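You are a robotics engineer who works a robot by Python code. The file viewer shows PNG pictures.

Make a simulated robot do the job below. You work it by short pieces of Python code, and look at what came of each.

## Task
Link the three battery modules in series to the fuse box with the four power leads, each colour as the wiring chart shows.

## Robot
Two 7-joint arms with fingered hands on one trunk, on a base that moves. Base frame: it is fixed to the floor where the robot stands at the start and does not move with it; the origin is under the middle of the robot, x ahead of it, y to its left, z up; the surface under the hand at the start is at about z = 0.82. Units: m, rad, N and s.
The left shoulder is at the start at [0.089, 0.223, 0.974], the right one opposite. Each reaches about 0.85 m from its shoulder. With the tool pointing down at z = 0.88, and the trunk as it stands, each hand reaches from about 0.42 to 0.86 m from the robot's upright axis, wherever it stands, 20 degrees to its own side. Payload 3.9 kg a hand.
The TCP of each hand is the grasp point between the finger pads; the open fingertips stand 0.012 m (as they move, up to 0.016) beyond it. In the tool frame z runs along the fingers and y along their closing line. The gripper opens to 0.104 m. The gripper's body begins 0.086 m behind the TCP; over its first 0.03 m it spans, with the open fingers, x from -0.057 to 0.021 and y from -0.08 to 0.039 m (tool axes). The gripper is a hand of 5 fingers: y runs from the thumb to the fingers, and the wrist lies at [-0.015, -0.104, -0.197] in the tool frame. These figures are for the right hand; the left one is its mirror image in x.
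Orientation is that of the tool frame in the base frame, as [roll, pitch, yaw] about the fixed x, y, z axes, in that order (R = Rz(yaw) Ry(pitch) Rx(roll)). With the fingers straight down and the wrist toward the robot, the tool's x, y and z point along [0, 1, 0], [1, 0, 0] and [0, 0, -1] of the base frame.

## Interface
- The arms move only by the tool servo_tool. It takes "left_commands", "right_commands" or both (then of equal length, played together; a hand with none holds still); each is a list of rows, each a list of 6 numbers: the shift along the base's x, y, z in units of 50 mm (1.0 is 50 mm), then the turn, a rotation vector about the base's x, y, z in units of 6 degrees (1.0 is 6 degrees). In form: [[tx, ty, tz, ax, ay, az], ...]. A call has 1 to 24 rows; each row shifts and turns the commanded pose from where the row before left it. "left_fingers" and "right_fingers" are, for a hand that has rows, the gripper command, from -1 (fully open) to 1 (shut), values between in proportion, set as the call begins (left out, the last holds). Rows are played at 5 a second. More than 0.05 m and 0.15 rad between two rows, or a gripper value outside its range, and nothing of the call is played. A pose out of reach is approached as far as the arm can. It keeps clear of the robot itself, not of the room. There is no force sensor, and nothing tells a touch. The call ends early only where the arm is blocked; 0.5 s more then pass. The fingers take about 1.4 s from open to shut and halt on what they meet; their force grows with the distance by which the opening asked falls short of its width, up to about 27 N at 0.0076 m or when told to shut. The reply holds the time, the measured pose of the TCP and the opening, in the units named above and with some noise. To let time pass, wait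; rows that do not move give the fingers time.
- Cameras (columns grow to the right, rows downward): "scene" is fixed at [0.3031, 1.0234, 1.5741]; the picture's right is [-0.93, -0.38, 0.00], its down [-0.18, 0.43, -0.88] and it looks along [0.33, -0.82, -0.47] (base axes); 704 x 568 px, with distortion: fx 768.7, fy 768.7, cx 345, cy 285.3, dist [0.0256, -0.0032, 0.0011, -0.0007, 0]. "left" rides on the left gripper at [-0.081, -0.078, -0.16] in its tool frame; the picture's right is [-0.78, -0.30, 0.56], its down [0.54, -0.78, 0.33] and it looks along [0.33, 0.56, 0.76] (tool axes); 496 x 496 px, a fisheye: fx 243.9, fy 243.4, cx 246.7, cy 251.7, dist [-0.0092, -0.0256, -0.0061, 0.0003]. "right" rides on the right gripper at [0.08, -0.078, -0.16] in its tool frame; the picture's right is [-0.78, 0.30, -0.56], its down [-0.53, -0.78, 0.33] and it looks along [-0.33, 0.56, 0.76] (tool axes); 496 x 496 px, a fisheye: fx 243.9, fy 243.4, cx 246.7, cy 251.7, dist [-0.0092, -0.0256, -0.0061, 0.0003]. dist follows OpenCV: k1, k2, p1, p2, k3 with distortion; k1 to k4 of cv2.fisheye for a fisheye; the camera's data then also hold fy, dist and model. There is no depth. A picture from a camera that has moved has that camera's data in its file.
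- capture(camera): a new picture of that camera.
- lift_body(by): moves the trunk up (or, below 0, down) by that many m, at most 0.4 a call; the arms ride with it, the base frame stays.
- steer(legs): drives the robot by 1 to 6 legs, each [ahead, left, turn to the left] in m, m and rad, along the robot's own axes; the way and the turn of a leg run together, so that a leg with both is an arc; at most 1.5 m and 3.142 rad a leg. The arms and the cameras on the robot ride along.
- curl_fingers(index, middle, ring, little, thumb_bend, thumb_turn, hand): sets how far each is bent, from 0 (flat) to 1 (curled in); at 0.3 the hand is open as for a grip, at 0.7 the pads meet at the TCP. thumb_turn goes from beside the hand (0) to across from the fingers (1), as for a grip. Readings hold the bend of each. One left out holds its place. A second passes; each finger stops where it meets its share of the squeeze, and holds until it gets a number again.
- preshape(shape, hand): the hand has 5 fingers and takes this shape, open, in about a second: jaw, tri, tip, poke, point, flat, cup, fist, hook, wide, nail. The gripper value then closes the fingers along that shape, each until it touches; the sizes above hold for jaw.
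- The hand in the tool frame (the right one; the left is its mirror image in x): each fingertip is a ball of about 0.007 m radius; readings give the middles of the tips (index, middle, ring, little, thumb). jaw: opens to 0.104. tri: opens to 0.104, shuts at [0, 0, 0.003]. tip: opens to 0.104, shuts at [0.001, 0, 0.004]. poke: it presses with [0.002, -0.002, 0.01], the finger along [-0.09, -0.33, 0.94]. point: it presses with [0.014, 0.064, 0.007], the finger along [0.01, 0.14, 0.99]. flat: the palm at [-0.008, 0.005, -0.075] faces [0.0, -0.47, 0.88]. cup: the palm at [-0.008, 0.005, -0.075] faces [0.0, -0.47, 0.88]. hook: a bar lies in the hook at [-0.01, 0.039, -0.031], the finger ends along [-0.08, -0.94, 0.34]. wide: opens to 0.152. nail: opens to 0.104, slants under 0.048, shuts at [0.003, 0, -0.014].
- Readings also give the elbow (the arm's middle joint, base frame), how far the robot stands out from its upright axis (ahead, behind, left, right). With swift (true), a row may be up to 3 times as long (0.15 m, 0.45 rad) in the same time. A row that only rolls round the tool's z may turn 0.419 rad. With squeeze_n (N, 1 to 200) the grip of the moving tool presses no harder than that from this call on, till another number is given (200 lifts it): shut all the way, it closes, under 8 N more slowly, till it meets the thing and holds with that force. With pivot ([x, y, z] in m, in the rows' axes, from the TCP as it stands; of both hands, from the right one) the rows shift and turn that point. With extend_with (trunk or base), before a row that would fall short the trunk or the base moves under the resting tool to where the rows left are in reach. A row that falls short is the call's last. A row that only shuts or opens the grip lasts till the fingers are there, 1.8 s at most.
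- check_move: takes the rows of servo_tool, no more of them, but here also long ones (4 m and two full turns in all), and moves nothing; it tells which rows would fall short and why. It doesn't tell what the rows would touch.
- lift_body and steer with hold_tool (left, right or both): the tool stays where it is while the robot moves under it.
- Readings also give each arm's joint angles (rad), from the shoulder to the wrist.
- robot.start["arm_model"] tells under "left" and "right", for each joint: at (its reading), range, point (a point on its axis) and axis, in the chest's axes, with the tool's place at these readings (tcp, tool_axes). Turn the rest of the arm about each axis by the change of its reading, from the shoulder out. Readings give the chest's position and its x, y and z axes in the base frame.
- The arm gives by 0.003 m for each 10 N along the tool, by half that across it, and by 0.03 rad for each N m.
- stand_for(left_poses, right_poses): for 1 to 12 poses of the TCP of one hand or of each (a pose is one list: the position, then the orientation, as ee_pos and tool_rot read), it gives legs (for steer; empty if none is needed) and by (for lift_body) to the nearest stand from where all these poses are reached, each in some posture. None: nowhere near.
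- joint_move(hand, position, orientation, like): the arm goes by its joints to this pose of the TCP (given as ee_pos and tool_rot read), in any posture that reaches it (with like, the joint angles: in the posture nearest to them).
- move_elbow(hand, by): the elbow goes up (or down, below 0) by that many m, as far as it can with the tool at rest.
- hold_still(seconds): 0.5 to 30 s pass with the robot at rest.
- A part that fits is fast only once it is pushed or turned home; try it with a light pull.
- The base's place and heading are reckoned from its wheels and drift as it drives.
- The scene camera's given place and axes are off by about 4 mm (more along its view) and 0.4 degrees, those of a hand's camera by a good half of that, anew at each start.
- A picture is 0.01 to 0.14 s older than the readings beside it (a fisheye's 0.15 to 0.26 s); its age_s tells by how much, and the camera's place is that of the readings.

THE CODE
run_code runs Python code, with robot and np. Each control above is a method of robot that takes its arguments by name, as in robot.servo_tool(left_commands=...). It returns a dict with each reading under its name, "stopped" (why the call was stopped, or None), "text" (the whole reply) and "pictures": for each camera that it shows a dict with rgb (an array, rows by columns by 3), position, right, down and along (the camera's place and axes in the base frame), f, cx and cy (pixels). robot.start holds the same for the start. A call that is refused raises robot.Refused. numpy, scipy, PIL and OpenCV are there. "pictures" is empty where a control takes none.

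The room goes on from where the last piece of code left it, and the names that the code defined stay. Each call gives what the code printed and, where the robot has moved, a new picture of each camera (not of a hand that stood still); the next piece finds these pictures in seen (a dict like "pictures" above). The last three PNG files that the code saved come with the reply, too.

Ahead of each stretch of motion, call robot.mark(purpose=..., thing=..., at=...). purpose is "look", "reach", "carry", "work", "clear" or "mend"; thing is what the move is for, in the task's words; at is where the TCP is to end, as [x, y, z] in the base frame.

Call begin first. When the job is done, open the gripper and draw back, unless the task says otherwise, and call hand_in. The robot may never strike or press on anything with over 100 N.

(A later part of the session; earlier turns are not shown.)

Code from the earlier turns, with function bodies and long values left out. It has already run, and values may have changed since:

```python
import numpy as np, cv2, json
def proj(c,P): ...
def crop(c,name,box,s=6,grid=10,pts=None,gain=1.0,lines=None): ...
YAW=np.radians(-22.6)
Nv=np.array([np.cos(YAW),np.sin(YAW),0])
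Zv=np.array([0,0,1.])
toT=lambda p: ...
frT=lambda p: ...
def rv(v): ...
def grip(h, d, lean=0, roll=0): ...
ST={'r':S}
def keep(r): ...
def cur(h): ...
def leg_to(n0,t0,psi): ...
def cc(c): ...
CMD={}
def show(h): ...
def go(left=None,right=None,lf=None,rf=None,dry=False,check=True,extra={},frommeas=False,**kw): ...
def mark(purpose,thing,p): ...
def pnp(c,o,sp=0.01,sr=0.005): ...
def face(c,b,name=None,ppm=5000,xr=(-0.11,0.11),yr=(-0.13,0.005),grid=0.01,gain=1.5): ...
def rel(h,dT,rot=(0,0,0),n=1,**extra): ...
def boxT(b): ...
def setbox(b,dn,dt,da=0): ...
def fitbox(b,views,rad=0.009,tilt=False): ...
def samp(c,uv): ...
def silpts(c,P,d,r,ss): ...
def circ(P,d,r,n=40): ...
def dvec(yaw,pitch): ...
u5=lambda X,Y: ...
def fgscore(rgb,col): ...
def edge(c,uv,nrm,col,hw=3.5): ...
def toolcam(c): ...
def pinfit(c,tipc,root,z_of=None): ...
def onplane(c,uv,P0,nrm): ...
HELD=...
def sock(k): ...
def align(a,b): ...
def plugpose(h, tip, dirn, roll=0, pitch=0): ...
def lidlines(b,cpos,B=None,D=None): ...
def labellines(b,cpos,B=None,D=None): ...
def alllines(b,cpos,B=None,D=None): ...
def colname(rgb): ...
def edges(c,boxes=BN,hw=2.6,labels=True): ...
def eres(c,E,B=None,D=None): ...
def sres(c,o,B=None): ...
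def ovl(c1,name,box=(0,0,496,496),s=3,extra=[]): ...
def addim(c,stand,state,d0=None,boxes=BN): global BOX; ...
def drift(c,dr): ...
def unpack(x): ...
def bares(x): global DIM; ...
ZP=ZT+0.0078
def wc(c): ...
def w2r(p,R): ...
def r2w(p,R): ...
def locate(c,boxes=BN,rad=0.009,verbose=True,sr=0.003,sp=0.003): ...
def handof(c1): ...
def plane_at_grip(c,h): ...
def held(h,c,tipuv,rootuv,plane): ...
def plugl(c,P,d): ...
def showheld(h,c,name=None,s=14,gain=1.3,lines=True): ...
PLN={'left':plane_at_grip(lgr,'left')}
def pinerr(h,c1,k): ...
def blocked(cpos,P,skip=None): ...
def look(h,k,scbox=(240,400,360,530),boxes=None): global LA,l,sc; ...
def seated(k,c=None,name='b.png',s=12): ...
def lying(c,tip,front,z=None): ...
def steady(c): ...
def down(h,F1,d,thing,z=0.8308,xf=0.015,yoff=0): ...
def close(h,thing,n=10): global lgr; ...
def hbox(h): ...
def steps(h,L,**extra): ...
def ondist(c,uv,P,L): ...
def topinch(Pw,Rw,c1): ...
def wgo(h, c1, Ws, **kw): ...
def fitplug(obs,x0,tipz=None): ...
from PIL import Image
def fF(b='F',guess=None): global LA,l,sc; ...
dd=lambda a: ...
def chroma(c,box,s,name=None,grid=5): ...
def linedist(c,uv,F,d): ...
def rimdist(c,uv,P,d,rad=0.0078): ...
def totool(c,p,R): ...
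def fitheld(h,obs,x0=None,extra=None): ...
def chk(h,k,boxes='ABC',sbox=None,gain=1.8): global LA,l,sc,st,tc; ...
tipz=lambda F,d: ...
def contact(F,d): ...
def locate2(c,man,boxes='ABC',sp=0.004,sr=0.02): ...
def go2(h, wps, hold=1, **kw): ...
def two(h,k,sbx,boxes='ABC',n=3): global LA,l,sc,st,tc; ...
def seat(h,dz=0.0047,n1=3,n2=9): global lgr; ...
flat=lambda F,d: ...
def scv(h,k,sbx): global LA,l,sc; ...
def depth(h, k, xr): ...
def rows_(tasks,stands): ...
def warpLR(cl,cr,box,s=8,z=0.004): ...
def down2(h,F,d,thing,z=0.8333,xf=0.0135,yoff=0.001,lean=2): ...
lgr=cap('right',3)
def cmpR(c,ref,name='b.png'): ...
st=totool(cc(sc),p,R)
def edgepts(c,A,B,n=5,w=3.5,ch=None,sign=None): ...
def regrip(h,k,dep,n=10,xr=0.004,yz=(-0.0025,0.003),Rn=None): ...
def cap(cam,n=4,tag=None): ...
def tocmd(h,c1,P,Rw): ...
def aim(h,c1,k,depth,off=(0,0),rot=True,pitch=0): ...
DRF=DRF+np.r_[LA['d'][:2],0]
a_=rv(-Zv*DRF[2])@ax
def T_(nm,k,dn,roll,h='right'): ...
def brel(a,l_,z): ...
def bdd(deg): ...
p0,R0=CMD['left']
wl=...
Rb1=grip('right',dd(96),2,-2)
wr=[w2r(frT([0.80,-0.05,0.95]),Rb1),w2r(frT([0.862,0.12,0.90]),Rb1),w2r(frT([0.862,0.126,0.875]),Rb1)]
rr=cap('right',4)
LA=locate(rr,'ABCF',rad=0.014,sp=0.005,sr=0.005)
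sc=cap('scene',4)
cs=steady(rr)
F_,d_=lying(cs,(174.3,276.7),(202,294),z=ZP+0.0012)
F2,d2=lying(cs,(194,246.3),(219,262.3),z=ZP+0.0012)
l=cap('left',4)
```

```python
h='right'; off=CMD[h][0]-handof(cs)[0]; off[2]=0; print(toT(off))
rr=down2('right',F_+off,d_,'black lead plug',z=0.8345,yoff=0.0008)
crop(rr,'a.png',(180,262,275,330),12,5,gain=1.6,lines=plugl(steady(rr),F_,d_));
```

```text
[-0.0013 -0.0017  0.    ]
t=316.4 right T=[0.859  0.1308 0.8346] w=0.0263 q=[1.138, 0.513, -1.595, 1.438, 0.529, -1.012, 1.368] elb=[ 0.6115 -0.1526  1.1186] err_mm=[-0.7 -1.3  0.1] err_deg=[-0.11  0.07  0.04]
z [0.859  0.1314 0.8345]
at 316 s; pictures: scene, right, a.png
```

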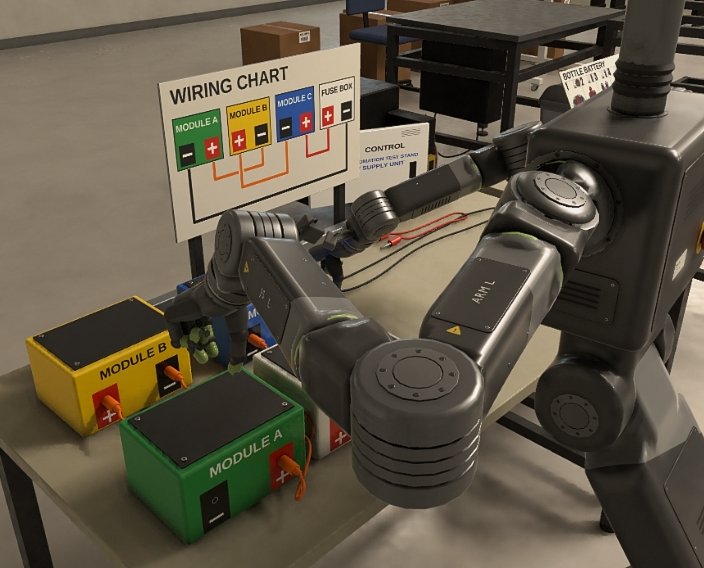

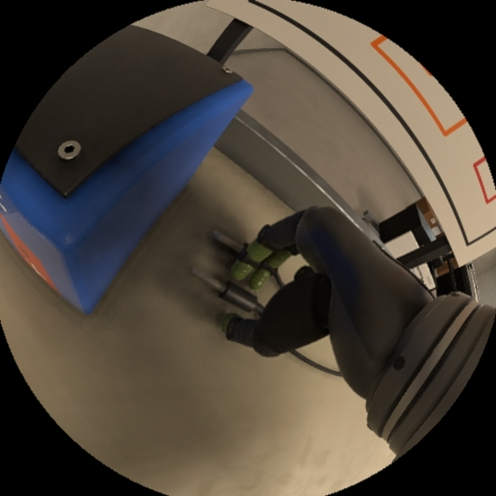

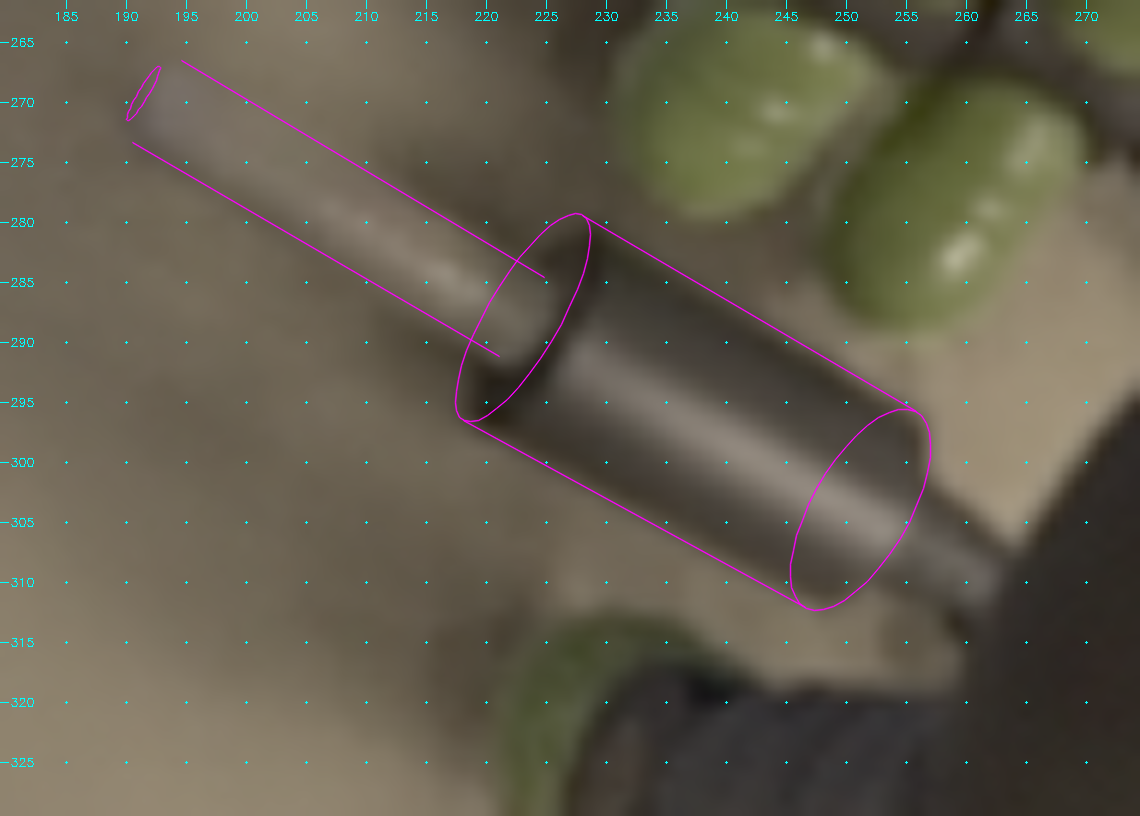

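```python
Rc=CMD[h][1]
steps(h,[Rc[:,1]*0.0013-Zv*0.0012])
seat(h,dz=0.0016)
crop(lgr,'a.png',(180,262,275,330),12,5,gain=1.7);
```

```text
t=317.0 right T=[0.8598 0.133  0.8337] w=0.0263 q=[1.138, 0.508, -1.593, 1.424, 0.531, -1.007, 1.365] elb=[ 0.6101 -0.1516  1.1153] err_mm=[-1.2  0.9  0.4] err_deg=[-0.11  0.07 -0.07]
closed 318.3 0.011 [[0.0087, 0.0123, 0.0032], [-0.0088, 0.0129, 0.0042], [0.0006, -0.0149, 0.0033]]
t=319.0 right T=[0.8597 0.133  0.8334] w=0.0112 q=[1.136, 0.508, -1.593, 1.424, 0.531, -1.005, 1.363] elb=[ 0.6101 -0.1516  1.1153] err_mm=[-1.3  0.9  1.7] err_deg=[-0.11  0.07  0.04]
pressed [[0.0087, 0.0123, 0.0032], [-0.0088, 0.0129, 0.0042], [0.0006, -0.0149, 0.0033]]
t=319.7 right T=[0.8597 0.1328 0.8337] w=0.0095 q=[1.136, 0.508, -1.593, 1.424, 0.531, -1.005, 1.363] elb=[ 0.6101 -0.1516  1.1153] err_mm=[-1.4  0.7  2. ] err_deg=[-0.11  0.07  0.04]
tight [[0.0091, 0.0105, 0.0039], [-0.0088, 0.0129, 0.0042], [0.0004, -0.0142, 0.0037]]
at 320 s; pictures: scene, right, a.png
```

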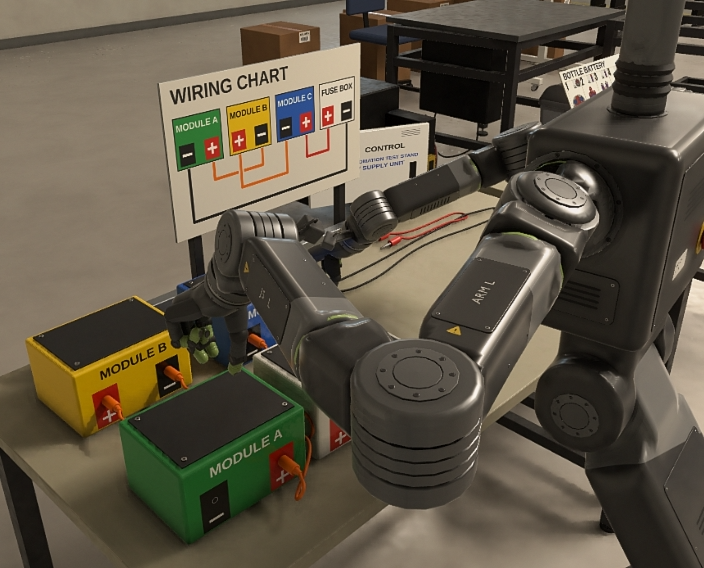

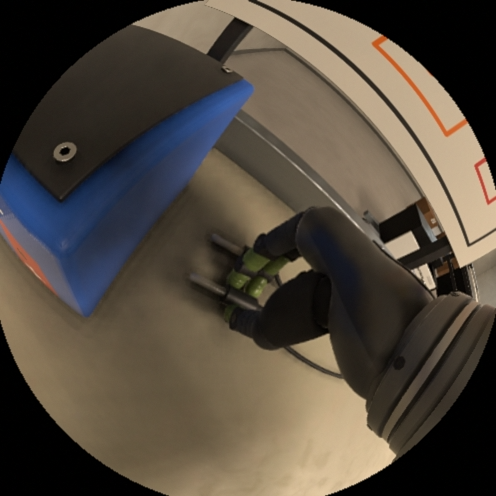

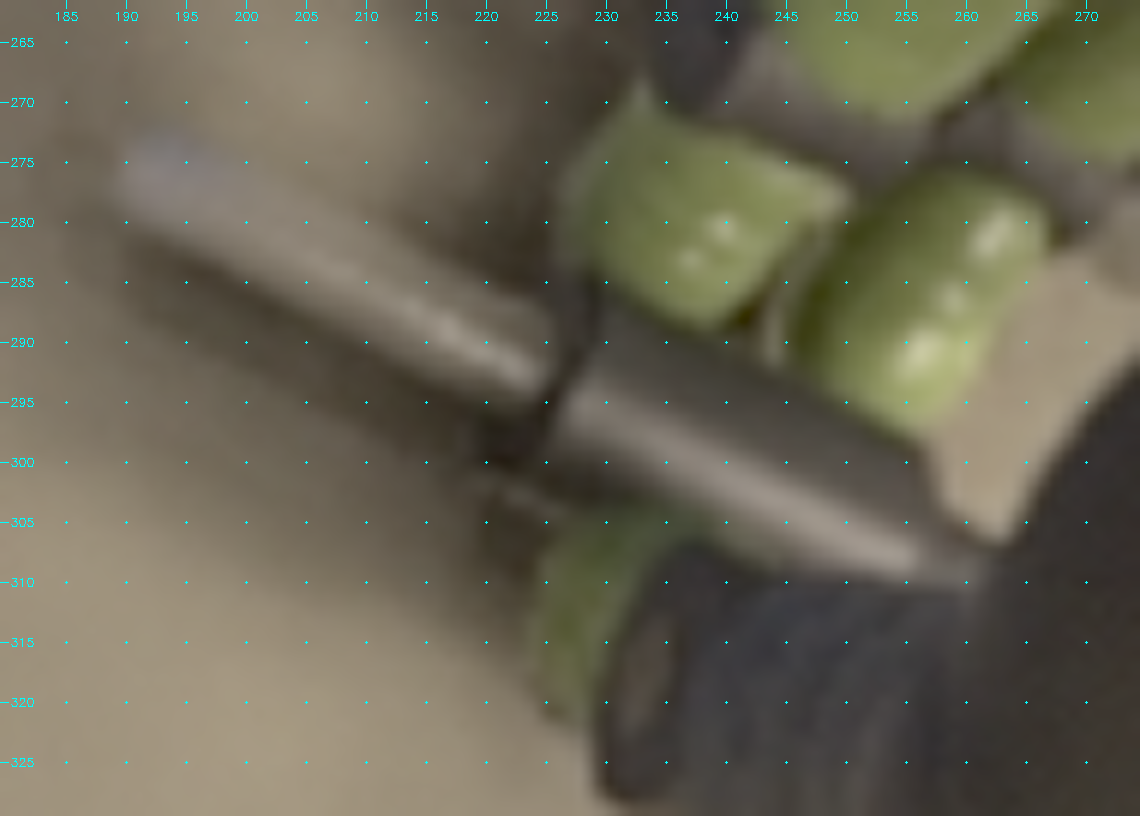

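```python
tc=toolcam(lgr); pl=(PLN[h][0]+PLN[h][1]*0.0011,PLN[h][1]); ft=np.array(ST['r']['right_fingertips'])[[0,1,4]]; print(pl)
obs=[(tc,'tip',(190,275.3),0.6),(tc,'root',(224.3,292.3),0.5),(tc,'body',(250,294.8),0.6),(tc,'body',(223,303.2),0.6)]
HELD[h]=fitheld(h,obs,x0=np.array([0.0135,-0.002,0.003,0,0.03]),extra=lambda F,d:flat(F,d)+contact(F,d)); H=HELD[h]
crop(lgr,'a.png',(180,262,275,330),12,5,gain=1.7,lines=plugl(tc,H['F'],H['d']))
p0,R0=CMD[h]; e=(brel(0.46,-0.28,0.95),grip(h,bdd(70),2,0))
wp=[(p0+Zv*0.04-Nv*0.005,R0),(p0+frT([-0.05,-0.05,0.10]),grip(h,dd(88),2,0)),e]
mark('carry','black lead plug to A-',sock('A_L')[0]-Nv*0.05)
go(right=wp,v=0.025); steps(h,[Zv*0]*2); rr=cap(h,3); crop(rr,'b.png',(180,262,275,330),12,5,gain=1.7,lines=plugl(tc,H['F'],H['d'])); print(leg_to(0.02,0.63,-10))
```

```text
(array([-0.0001, -0.0001,  0.0035]), array([ 0.033 ,  0.0336, -0.9989]))
F [14.0795 -2.1085  3.5172] d [ 0.9976 -0.0599  0.036 ] pitch 2.1 tip [43.0085 -3.846   4.5622] sd [0.4342 0.7414 1.3817] res [ 1.3  0.6 -1.5  0.  -0.5  0.2  0.4 -0.1 -1.4  0.1]
t=323.4 right T=[ 0.7746 -0.035   0.9489] w=0.0089 q=[1.229, 1.08, -1.487, 2.063, 0.682, -1.307, 1.478] elb=[ 0.5293 -0.3017  1.1862] err_mm=[-1.2 -0.  -1.1] err_deg=[ 0.27  0.16 -0.21]
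t=323.9 right T=[ 0.7747 -0.0349  0.9488] w=0.0089 q=[1.229, 1.08, -1.487, 2.063, 0.682, -1.307, 1.478] elb=[ 0.5293 -0.3017  1.1862] err_mm=[-1.2  0.1 -1.2] err_deg=[ 0.27  0.16 -0.21]
[-0.26149671027928645, 0.4623789558849529, -0.33497733615015146]
at 324 s; pictures: scene, right, a.png, b.png
```

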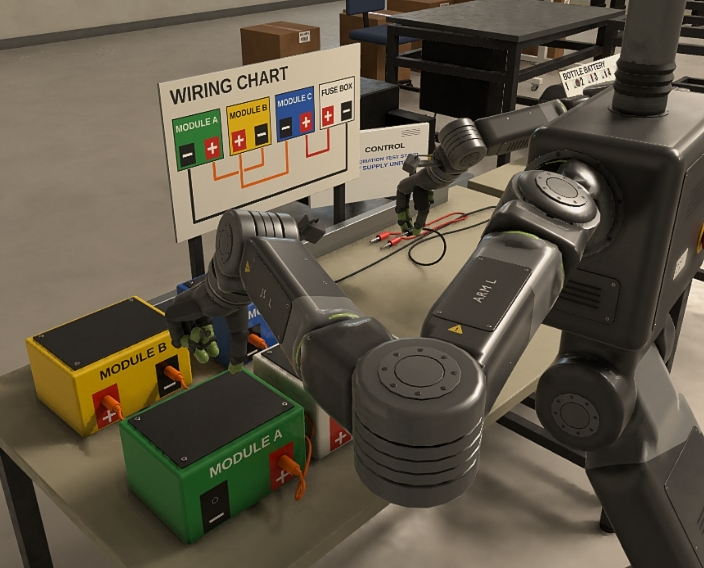

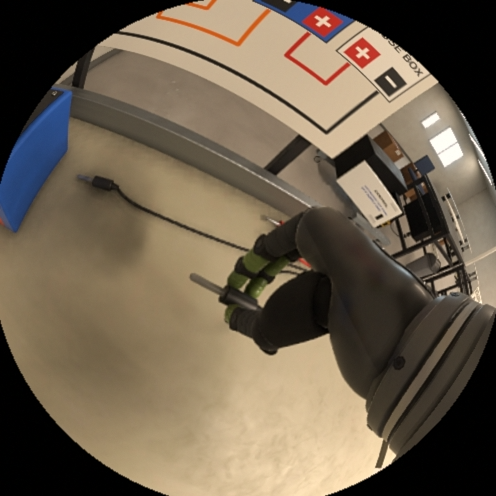

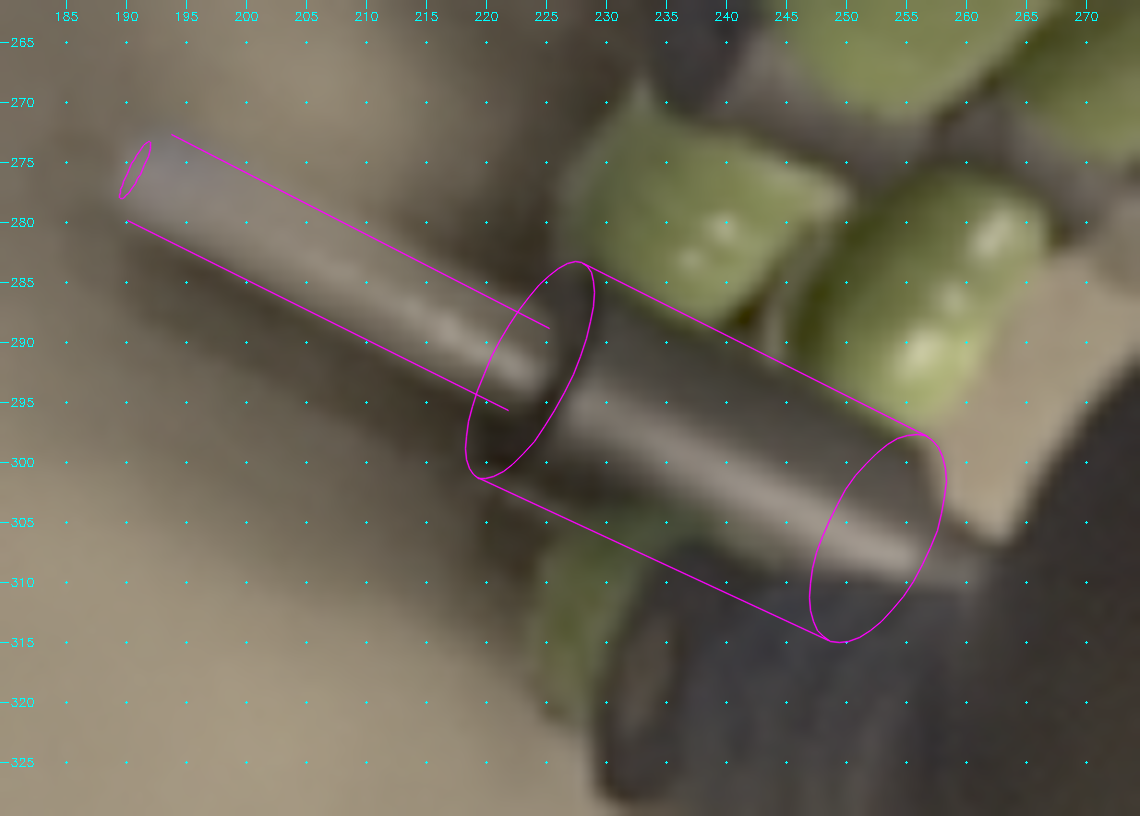

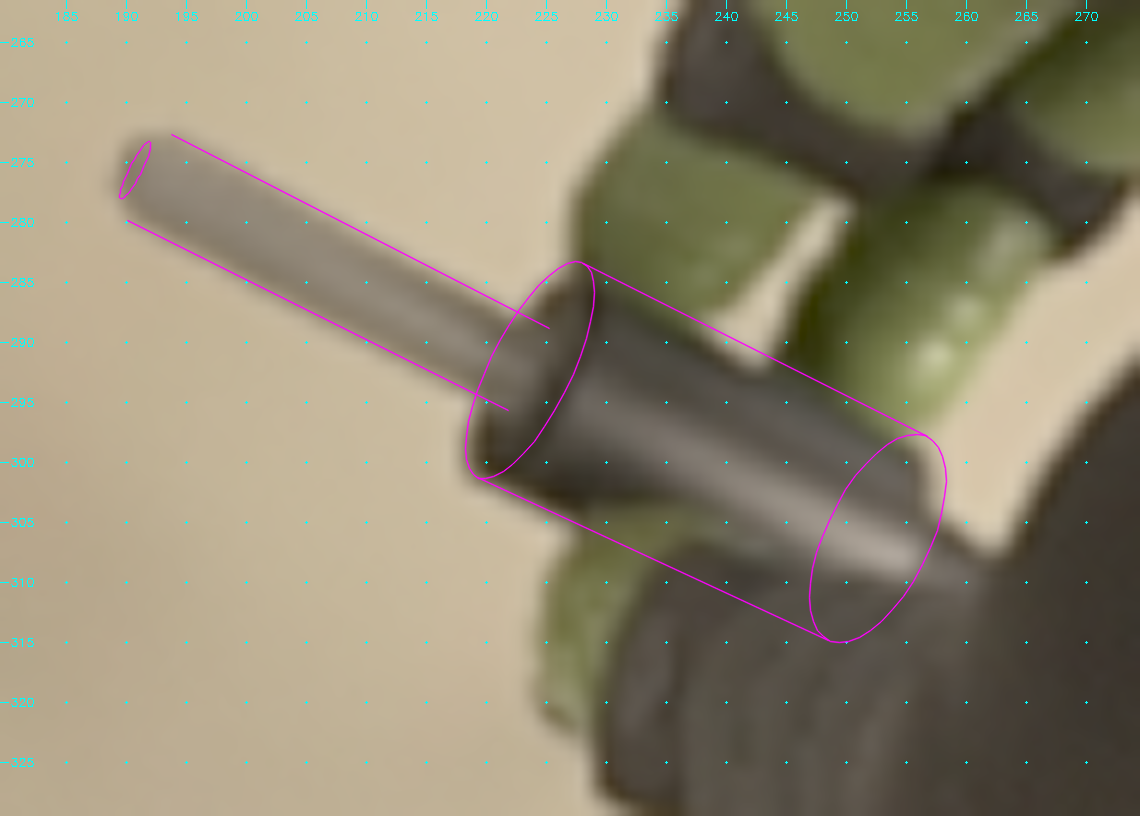

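```python
r=keep(robot.steer(legs=[leg_to(0.025,0.63,-10)])); CMD.clear(); print(r['robot x, y, heading'],r['stands out'])
CMD['left']=cur('left'); CMD['right']=cur('right')
l=cap('left',3); rr=cap('right',3); LL=locate(l,'ABCF',rad=0.016,sp=0.01,sr=0.012); LA=locate(rr,'ABCF',rad=0.016,sp=0.01,sr=0.012); show('left'); show('right')
crop(rr,'b.png',(180,262,275,330),12,5,gain=1.7,lines=plugl(tc,H['F'],H['d']));
```

```text
STOPPED stopped in leg 1: the robot was blocked (the scanner: something stands in an arm's way); the commanded pose is now the measured one
[0.27, 0.5149, -0.545] [0.508, 0.328, 0.616, 0.57]
left 9 screws 90 edge pts; shift [-1.8  4.7 -0. ] turn [ 0.17 -0.01 -0.2 ] res 0.93 0.12
right 6 screws 78 edge pts; shift [-2.2  3.5 -2.6] turn [-0.03  0.04 -0.18] res 0.41 0.1
t=331.2 left T=[0.4382 0.9113 1.0413] w=0.0333 q=[1.936, 1.791, -1.906, 2.3, 1.255, -1.045, 0.517] elb=[0.0955 1.1245 1.2205] err_mm=[0. 0. 0.] err_deg=[0. 0. 0.]
t=331.2 right T=[0.4603 0.2403 0.9498] w=0.0096 q=[1.229, 1.079, -1.489, 2.063, 0.675, -1.309, 1.48] elb=[0.1435 0.0579 1.1871] err_mm=[0. 0. 0.] err_deg=[0. 0. 0.]
at 331 s; pictures: scene, right, left, b.png
```

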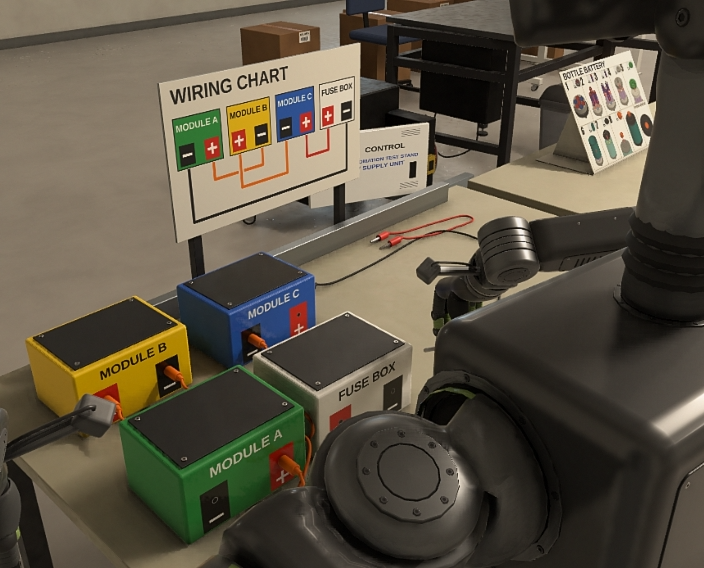

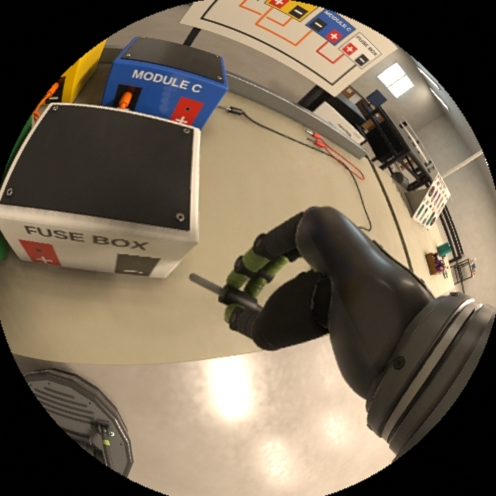

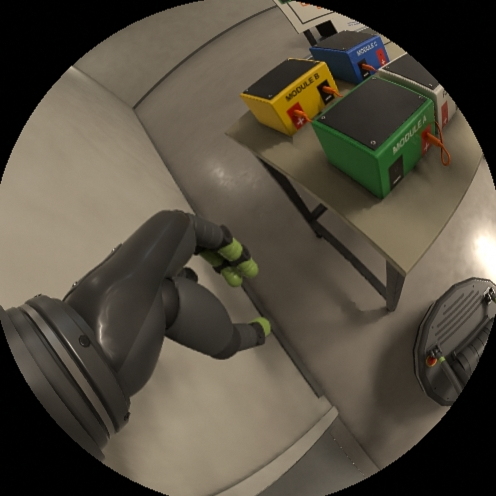

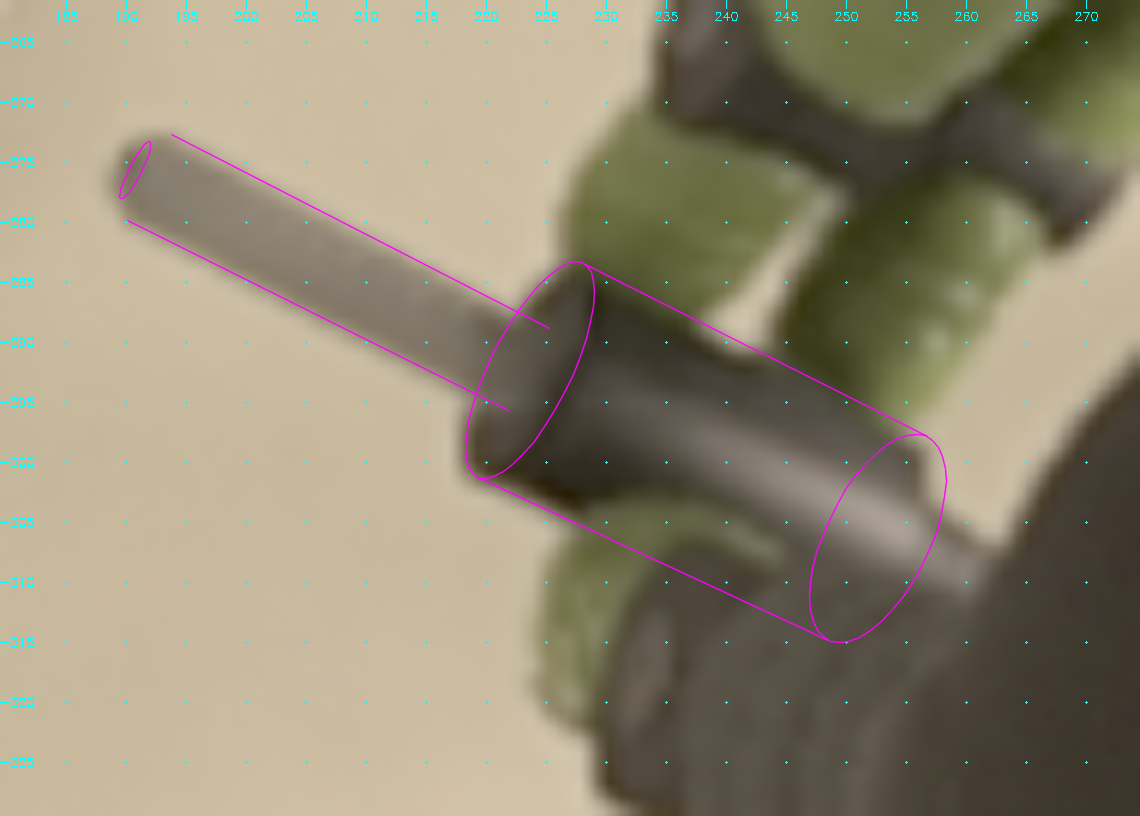

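```python
DRF=DRF+np.r_[(LA['d'][:2]+LL['d'][:2])/2,0]
x,y,hd=ST['r']['robot x, y, heading']; stand=(toT([x,y,0])[0],toT([x,y,0])[1],np.degrees(hd-YAW)); print(stand)
rows_([T_('o25','A_L',-0.055,25),T_('o30','A_L',-0.055,30),T_('o35','A_L',-0.055,35),T_('o40','A_L',-0.055,40),T_('i30','A_L',-0.022,30),T_('i35','A_L',-0.022,35),T_('i40','A_L',-0.022,40),T_('A+30','A_R',-0.03,30)],[stand])
s_,ax=sock('A_L'); P,R=plugpose(h,s_-ax*0.012,ax,35,0); print(toT(P))
W=[(frT([0.44,0.32,0.965]),grip(h,dd(50),2,10)),(frT([0.445,0.52,0.96]),grip(h,dd(20),2,25)),(P+frT([-0.008,-0.01,0.04]),R),(P+Zv*0.002,R)]
wp=[w2r(*w) for w in W]; c=go(right=wp,dry=True,v=0.025)
```

```text
(np.float64(0.051393096982971884), np.float64(0.579120677909621), np.float64(-8.626199834629865))
['o25', 'o30', 'o35', 'o40', 'i30', 'i35', 'i40', 'A+30']
(np.float64(0.051393096982971884), np.float64(0.579120677909621), np.float64(-8.626199834629865)) [0.19 0.22 0.25 0.29 0.25 0.29 0.33 0.3 ]
[0.4685 0.6506 0.8734]
20 rows; every row is in reach
right fingertips at the last pose, as now bent (base frame): [[0.678, 0.408, 0.865], [0.662, 0.414, 0.865], [0.634, 0.4, 0.931], [0.623, 0.404, 0.937], [0.679, 0.429, 0.881]]
at 331 s; pictures: scene
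```

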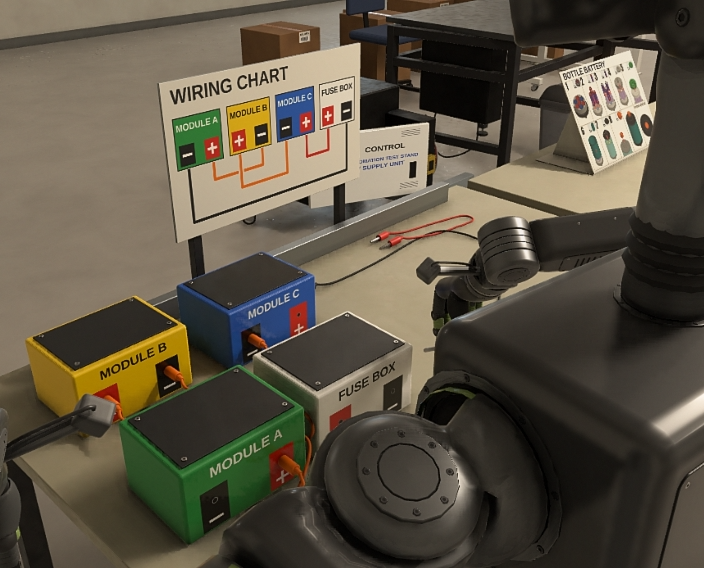

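```python
go(right=wp,v=0.025); steps(h,[Zv*0]*2)
u=proj(cc(sc),s_); sbxA=(u[0]-15,u[1]-12,u[0]+42,u[1]+32); two('right','A_L',sbxA,'ABCF',n=4)
ll=cap('left',4); LL=locate(ll,'ABCF',sp=0.004,sr=0.004); p,R=handof(LA); u=proj(LL,s_); bxl=(u[0]-15,u[1]-15,u[0]+35,u[1]+40)
Image.fromarray(np.hstack([crop(ll,None,bxl,16,5,gain=1.8),crop(ll,None,bxl,16,5,gain=1.8,lines=plugl(LL,p+R@H['F'],R@H['d']),pts=[u])])).save('c.png')
```

```text
t=335.8 right T=[0.4618 0.6438 0.8755] w=0.01 q=[1.096, -0.012, -1.433, 1.381, 1.065, -1.641, 2.866] elb=[0.3199 0.3406 1.0935] err_mm=[ 1.7 -0.5  0.1] err_deg=[ 0.1  -0.12  0.06]
t=336.4 right T=[0.4623 0.644  0.8754] w=0.01 q=[1.094, -0.014, -1.433, 1.377, 1.065, -1.641, 2.868] elb=[0.3199 0.3406 1.0935] err_mm=[ 2.2 -0.3  0. ] err_deg=[-0.13 -0.09 -0.17]
[[0.0088, 0.0114, 0.0049], [-0.0088, 0.0113, 0.004], [-0.0256, -0.0048, -0.0651], [-0.037, -0.0058, -0.0714], [0.0004, -0.0142, 0.0037]]
right 3 screws 24 edge pts; shift [-1.4  3.8 -1.8] turn [-0.02 -0.08 -0.17] res 0.11 0.13
pin end vs socket (in, left, up) mm [-10.8   1.4  -0.7] yaw -0.3 pitch up 0.1
left 7 screws 75 edge pts; shift [ 0.6  0.3 -1.8] turn [ 0.02 -0.07 -0.12] res 0.46 0.11
at 336 s; pictures: scene, right, a.png, b.png, c.png
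```

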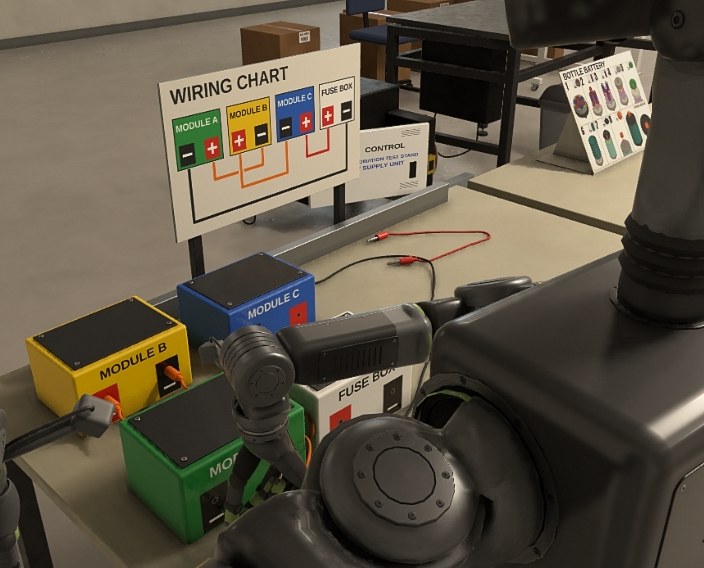

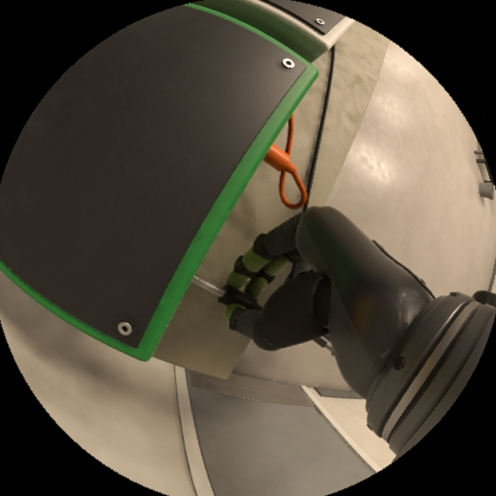

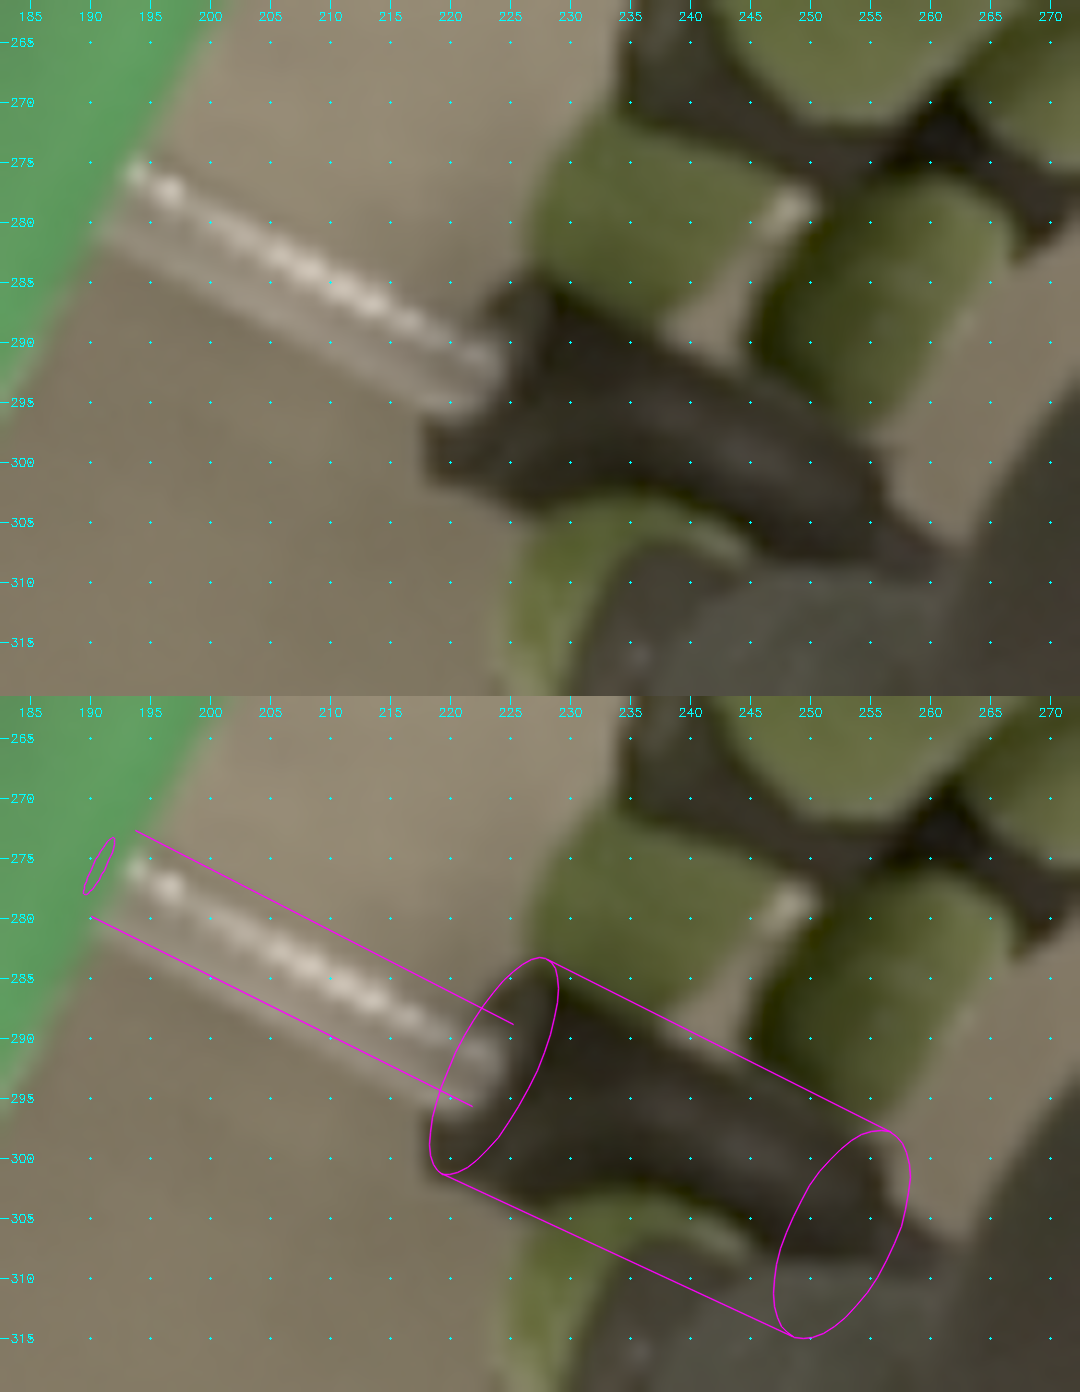

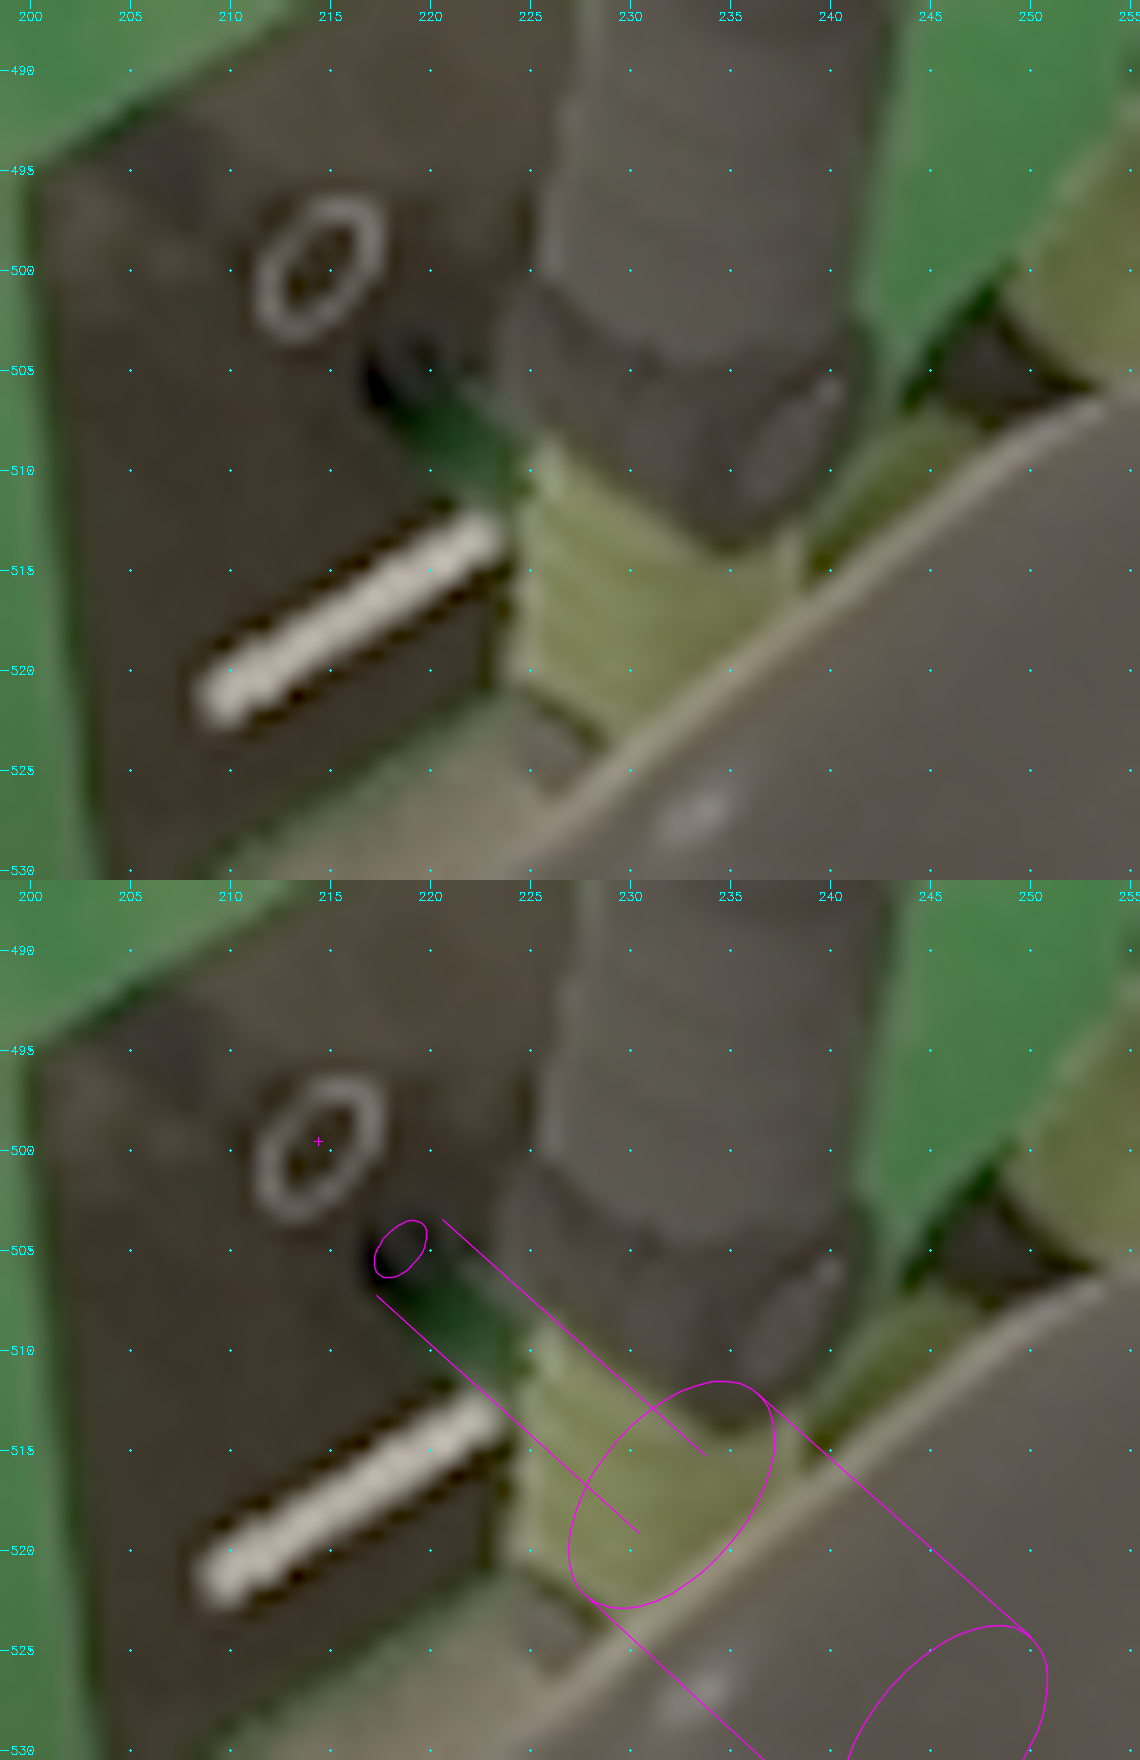

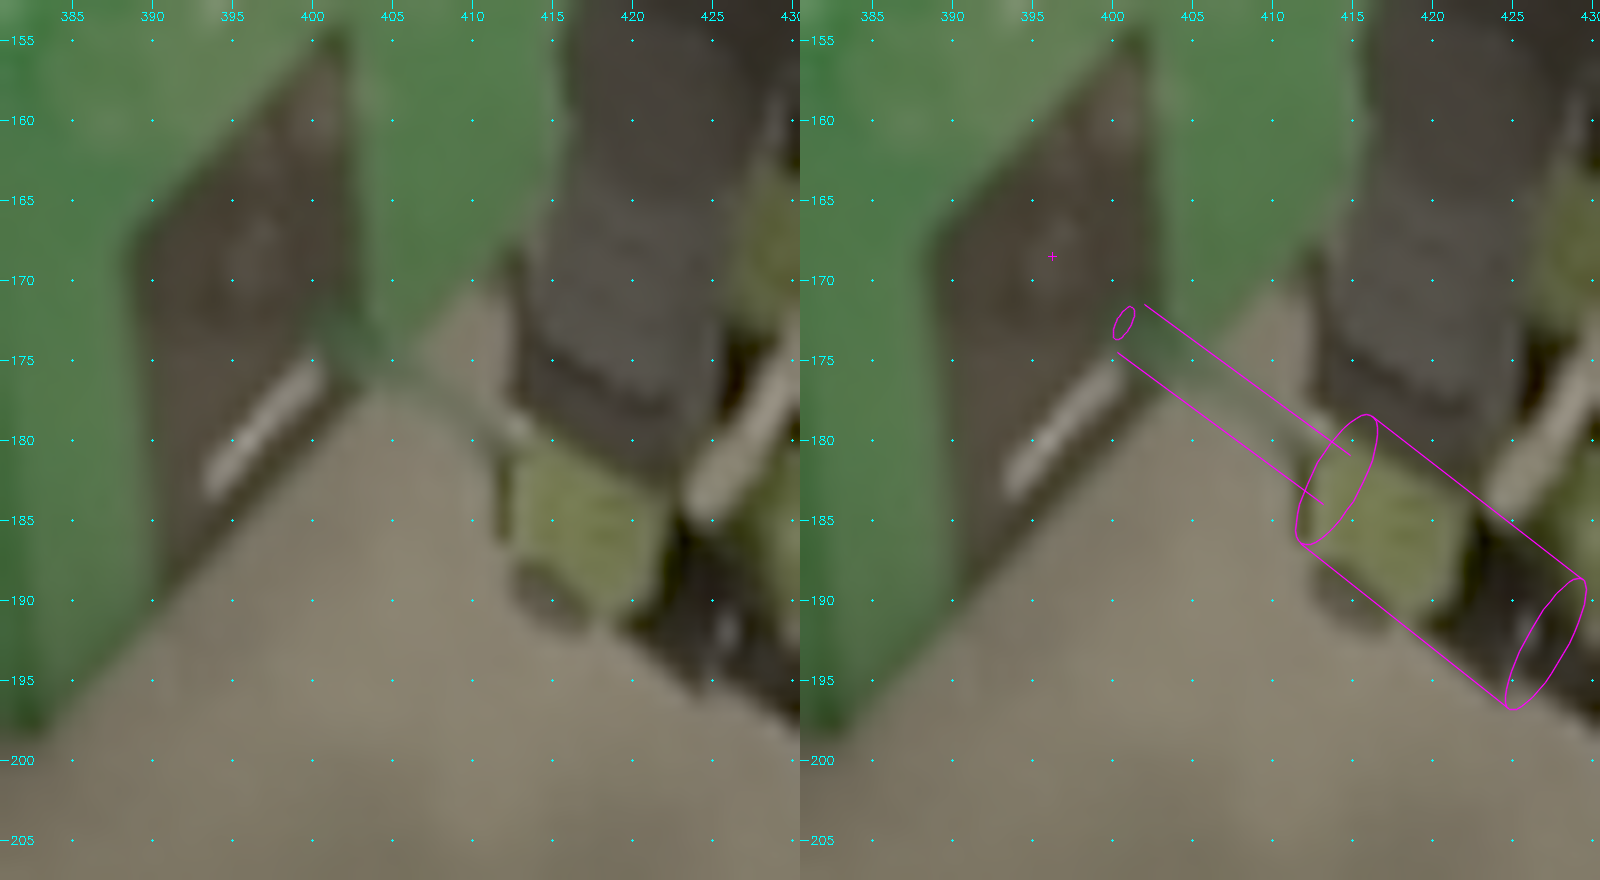

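```python
l8=cap('right',8); s8=cap('scene',10); p,R=handof(LA); lt=totool(LL,p,R); ft=np.array(ST['r']['right_fingertips'])[[0,1,4]]
lo=edgepts(l8,(194,283),(216,294.5),4,w=2.5,sign=-1); print(lo)
bu=edgepts(l8,(239,290),(243,292),2,w=2.5,sign=-1); bl=edgepts(l8,(220.5,302.3),(224.5,304),2,w=2.5,sign=1); print(bu,bl)
obs=[(tc,'pin',u,0.4) for u in lo]+[(tc,'body',u,0.4) for u in np.r_[bu,bl]]+[(tc,'root',(223,293),0.6),(st,'tip',(218.3,505.1),0.5),(lt,'tip',(400.8,173),0.7),(lt,'body',(421,193.2),0.5),(lt,'body',(424,195.7),0.5),(lt,'body',(425,186.2),0.6)]
H=HELD[h]=fitheld(h,obs,extra=contact); pinerr(h,LA,'A_L')
bx=(206,492,232,516)
Image.fromarray(np.hstack([crop(s8,None,bx,32,2,gain=2.2),crop(s8,None,bx,32,2,gain=2.2,lines=plugl(st,H['F'],H['d'])+[proj(cc(s8),circ(s_,ax,0.0043))])])).save('b.png')
crop(l8,'a.png',(180,262,275,330),12,5,gain=1.7,lines=plugl(tc,H['F'],H['d']));
```

```text
[[193.8911 283.2084]
 [201.2518 286.9893]
 [208.6062 290.7823]
 [215.9098 294.6725]]
[[238.9201 290.1599]
 [242.8828 292.2344]] [[220.484  302.3375]
 [224.5416 303.902 ]]
F [14.0326 -2.8667  3.6445] d [ 0.9968 -0.0651  0.0467] pitch 2.7 tip [42.9395 -4.7533  4.9987] sd [0.4192 0.3556 0.6156] res [-0.   0.3  0.8  1.6 -0.7 -1.  -1.3 -2.   0.4  0.3 -0.9  0.3 -0.6 -0.  -1.  -0.8 -1.2  1.2  0.8]
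pin end vs socket (in, left, up) mm [-10.8   2.4  -0.5] yaw 0.3 pitch up -0.2
at 336 s; pictures: b.png, a.png
```

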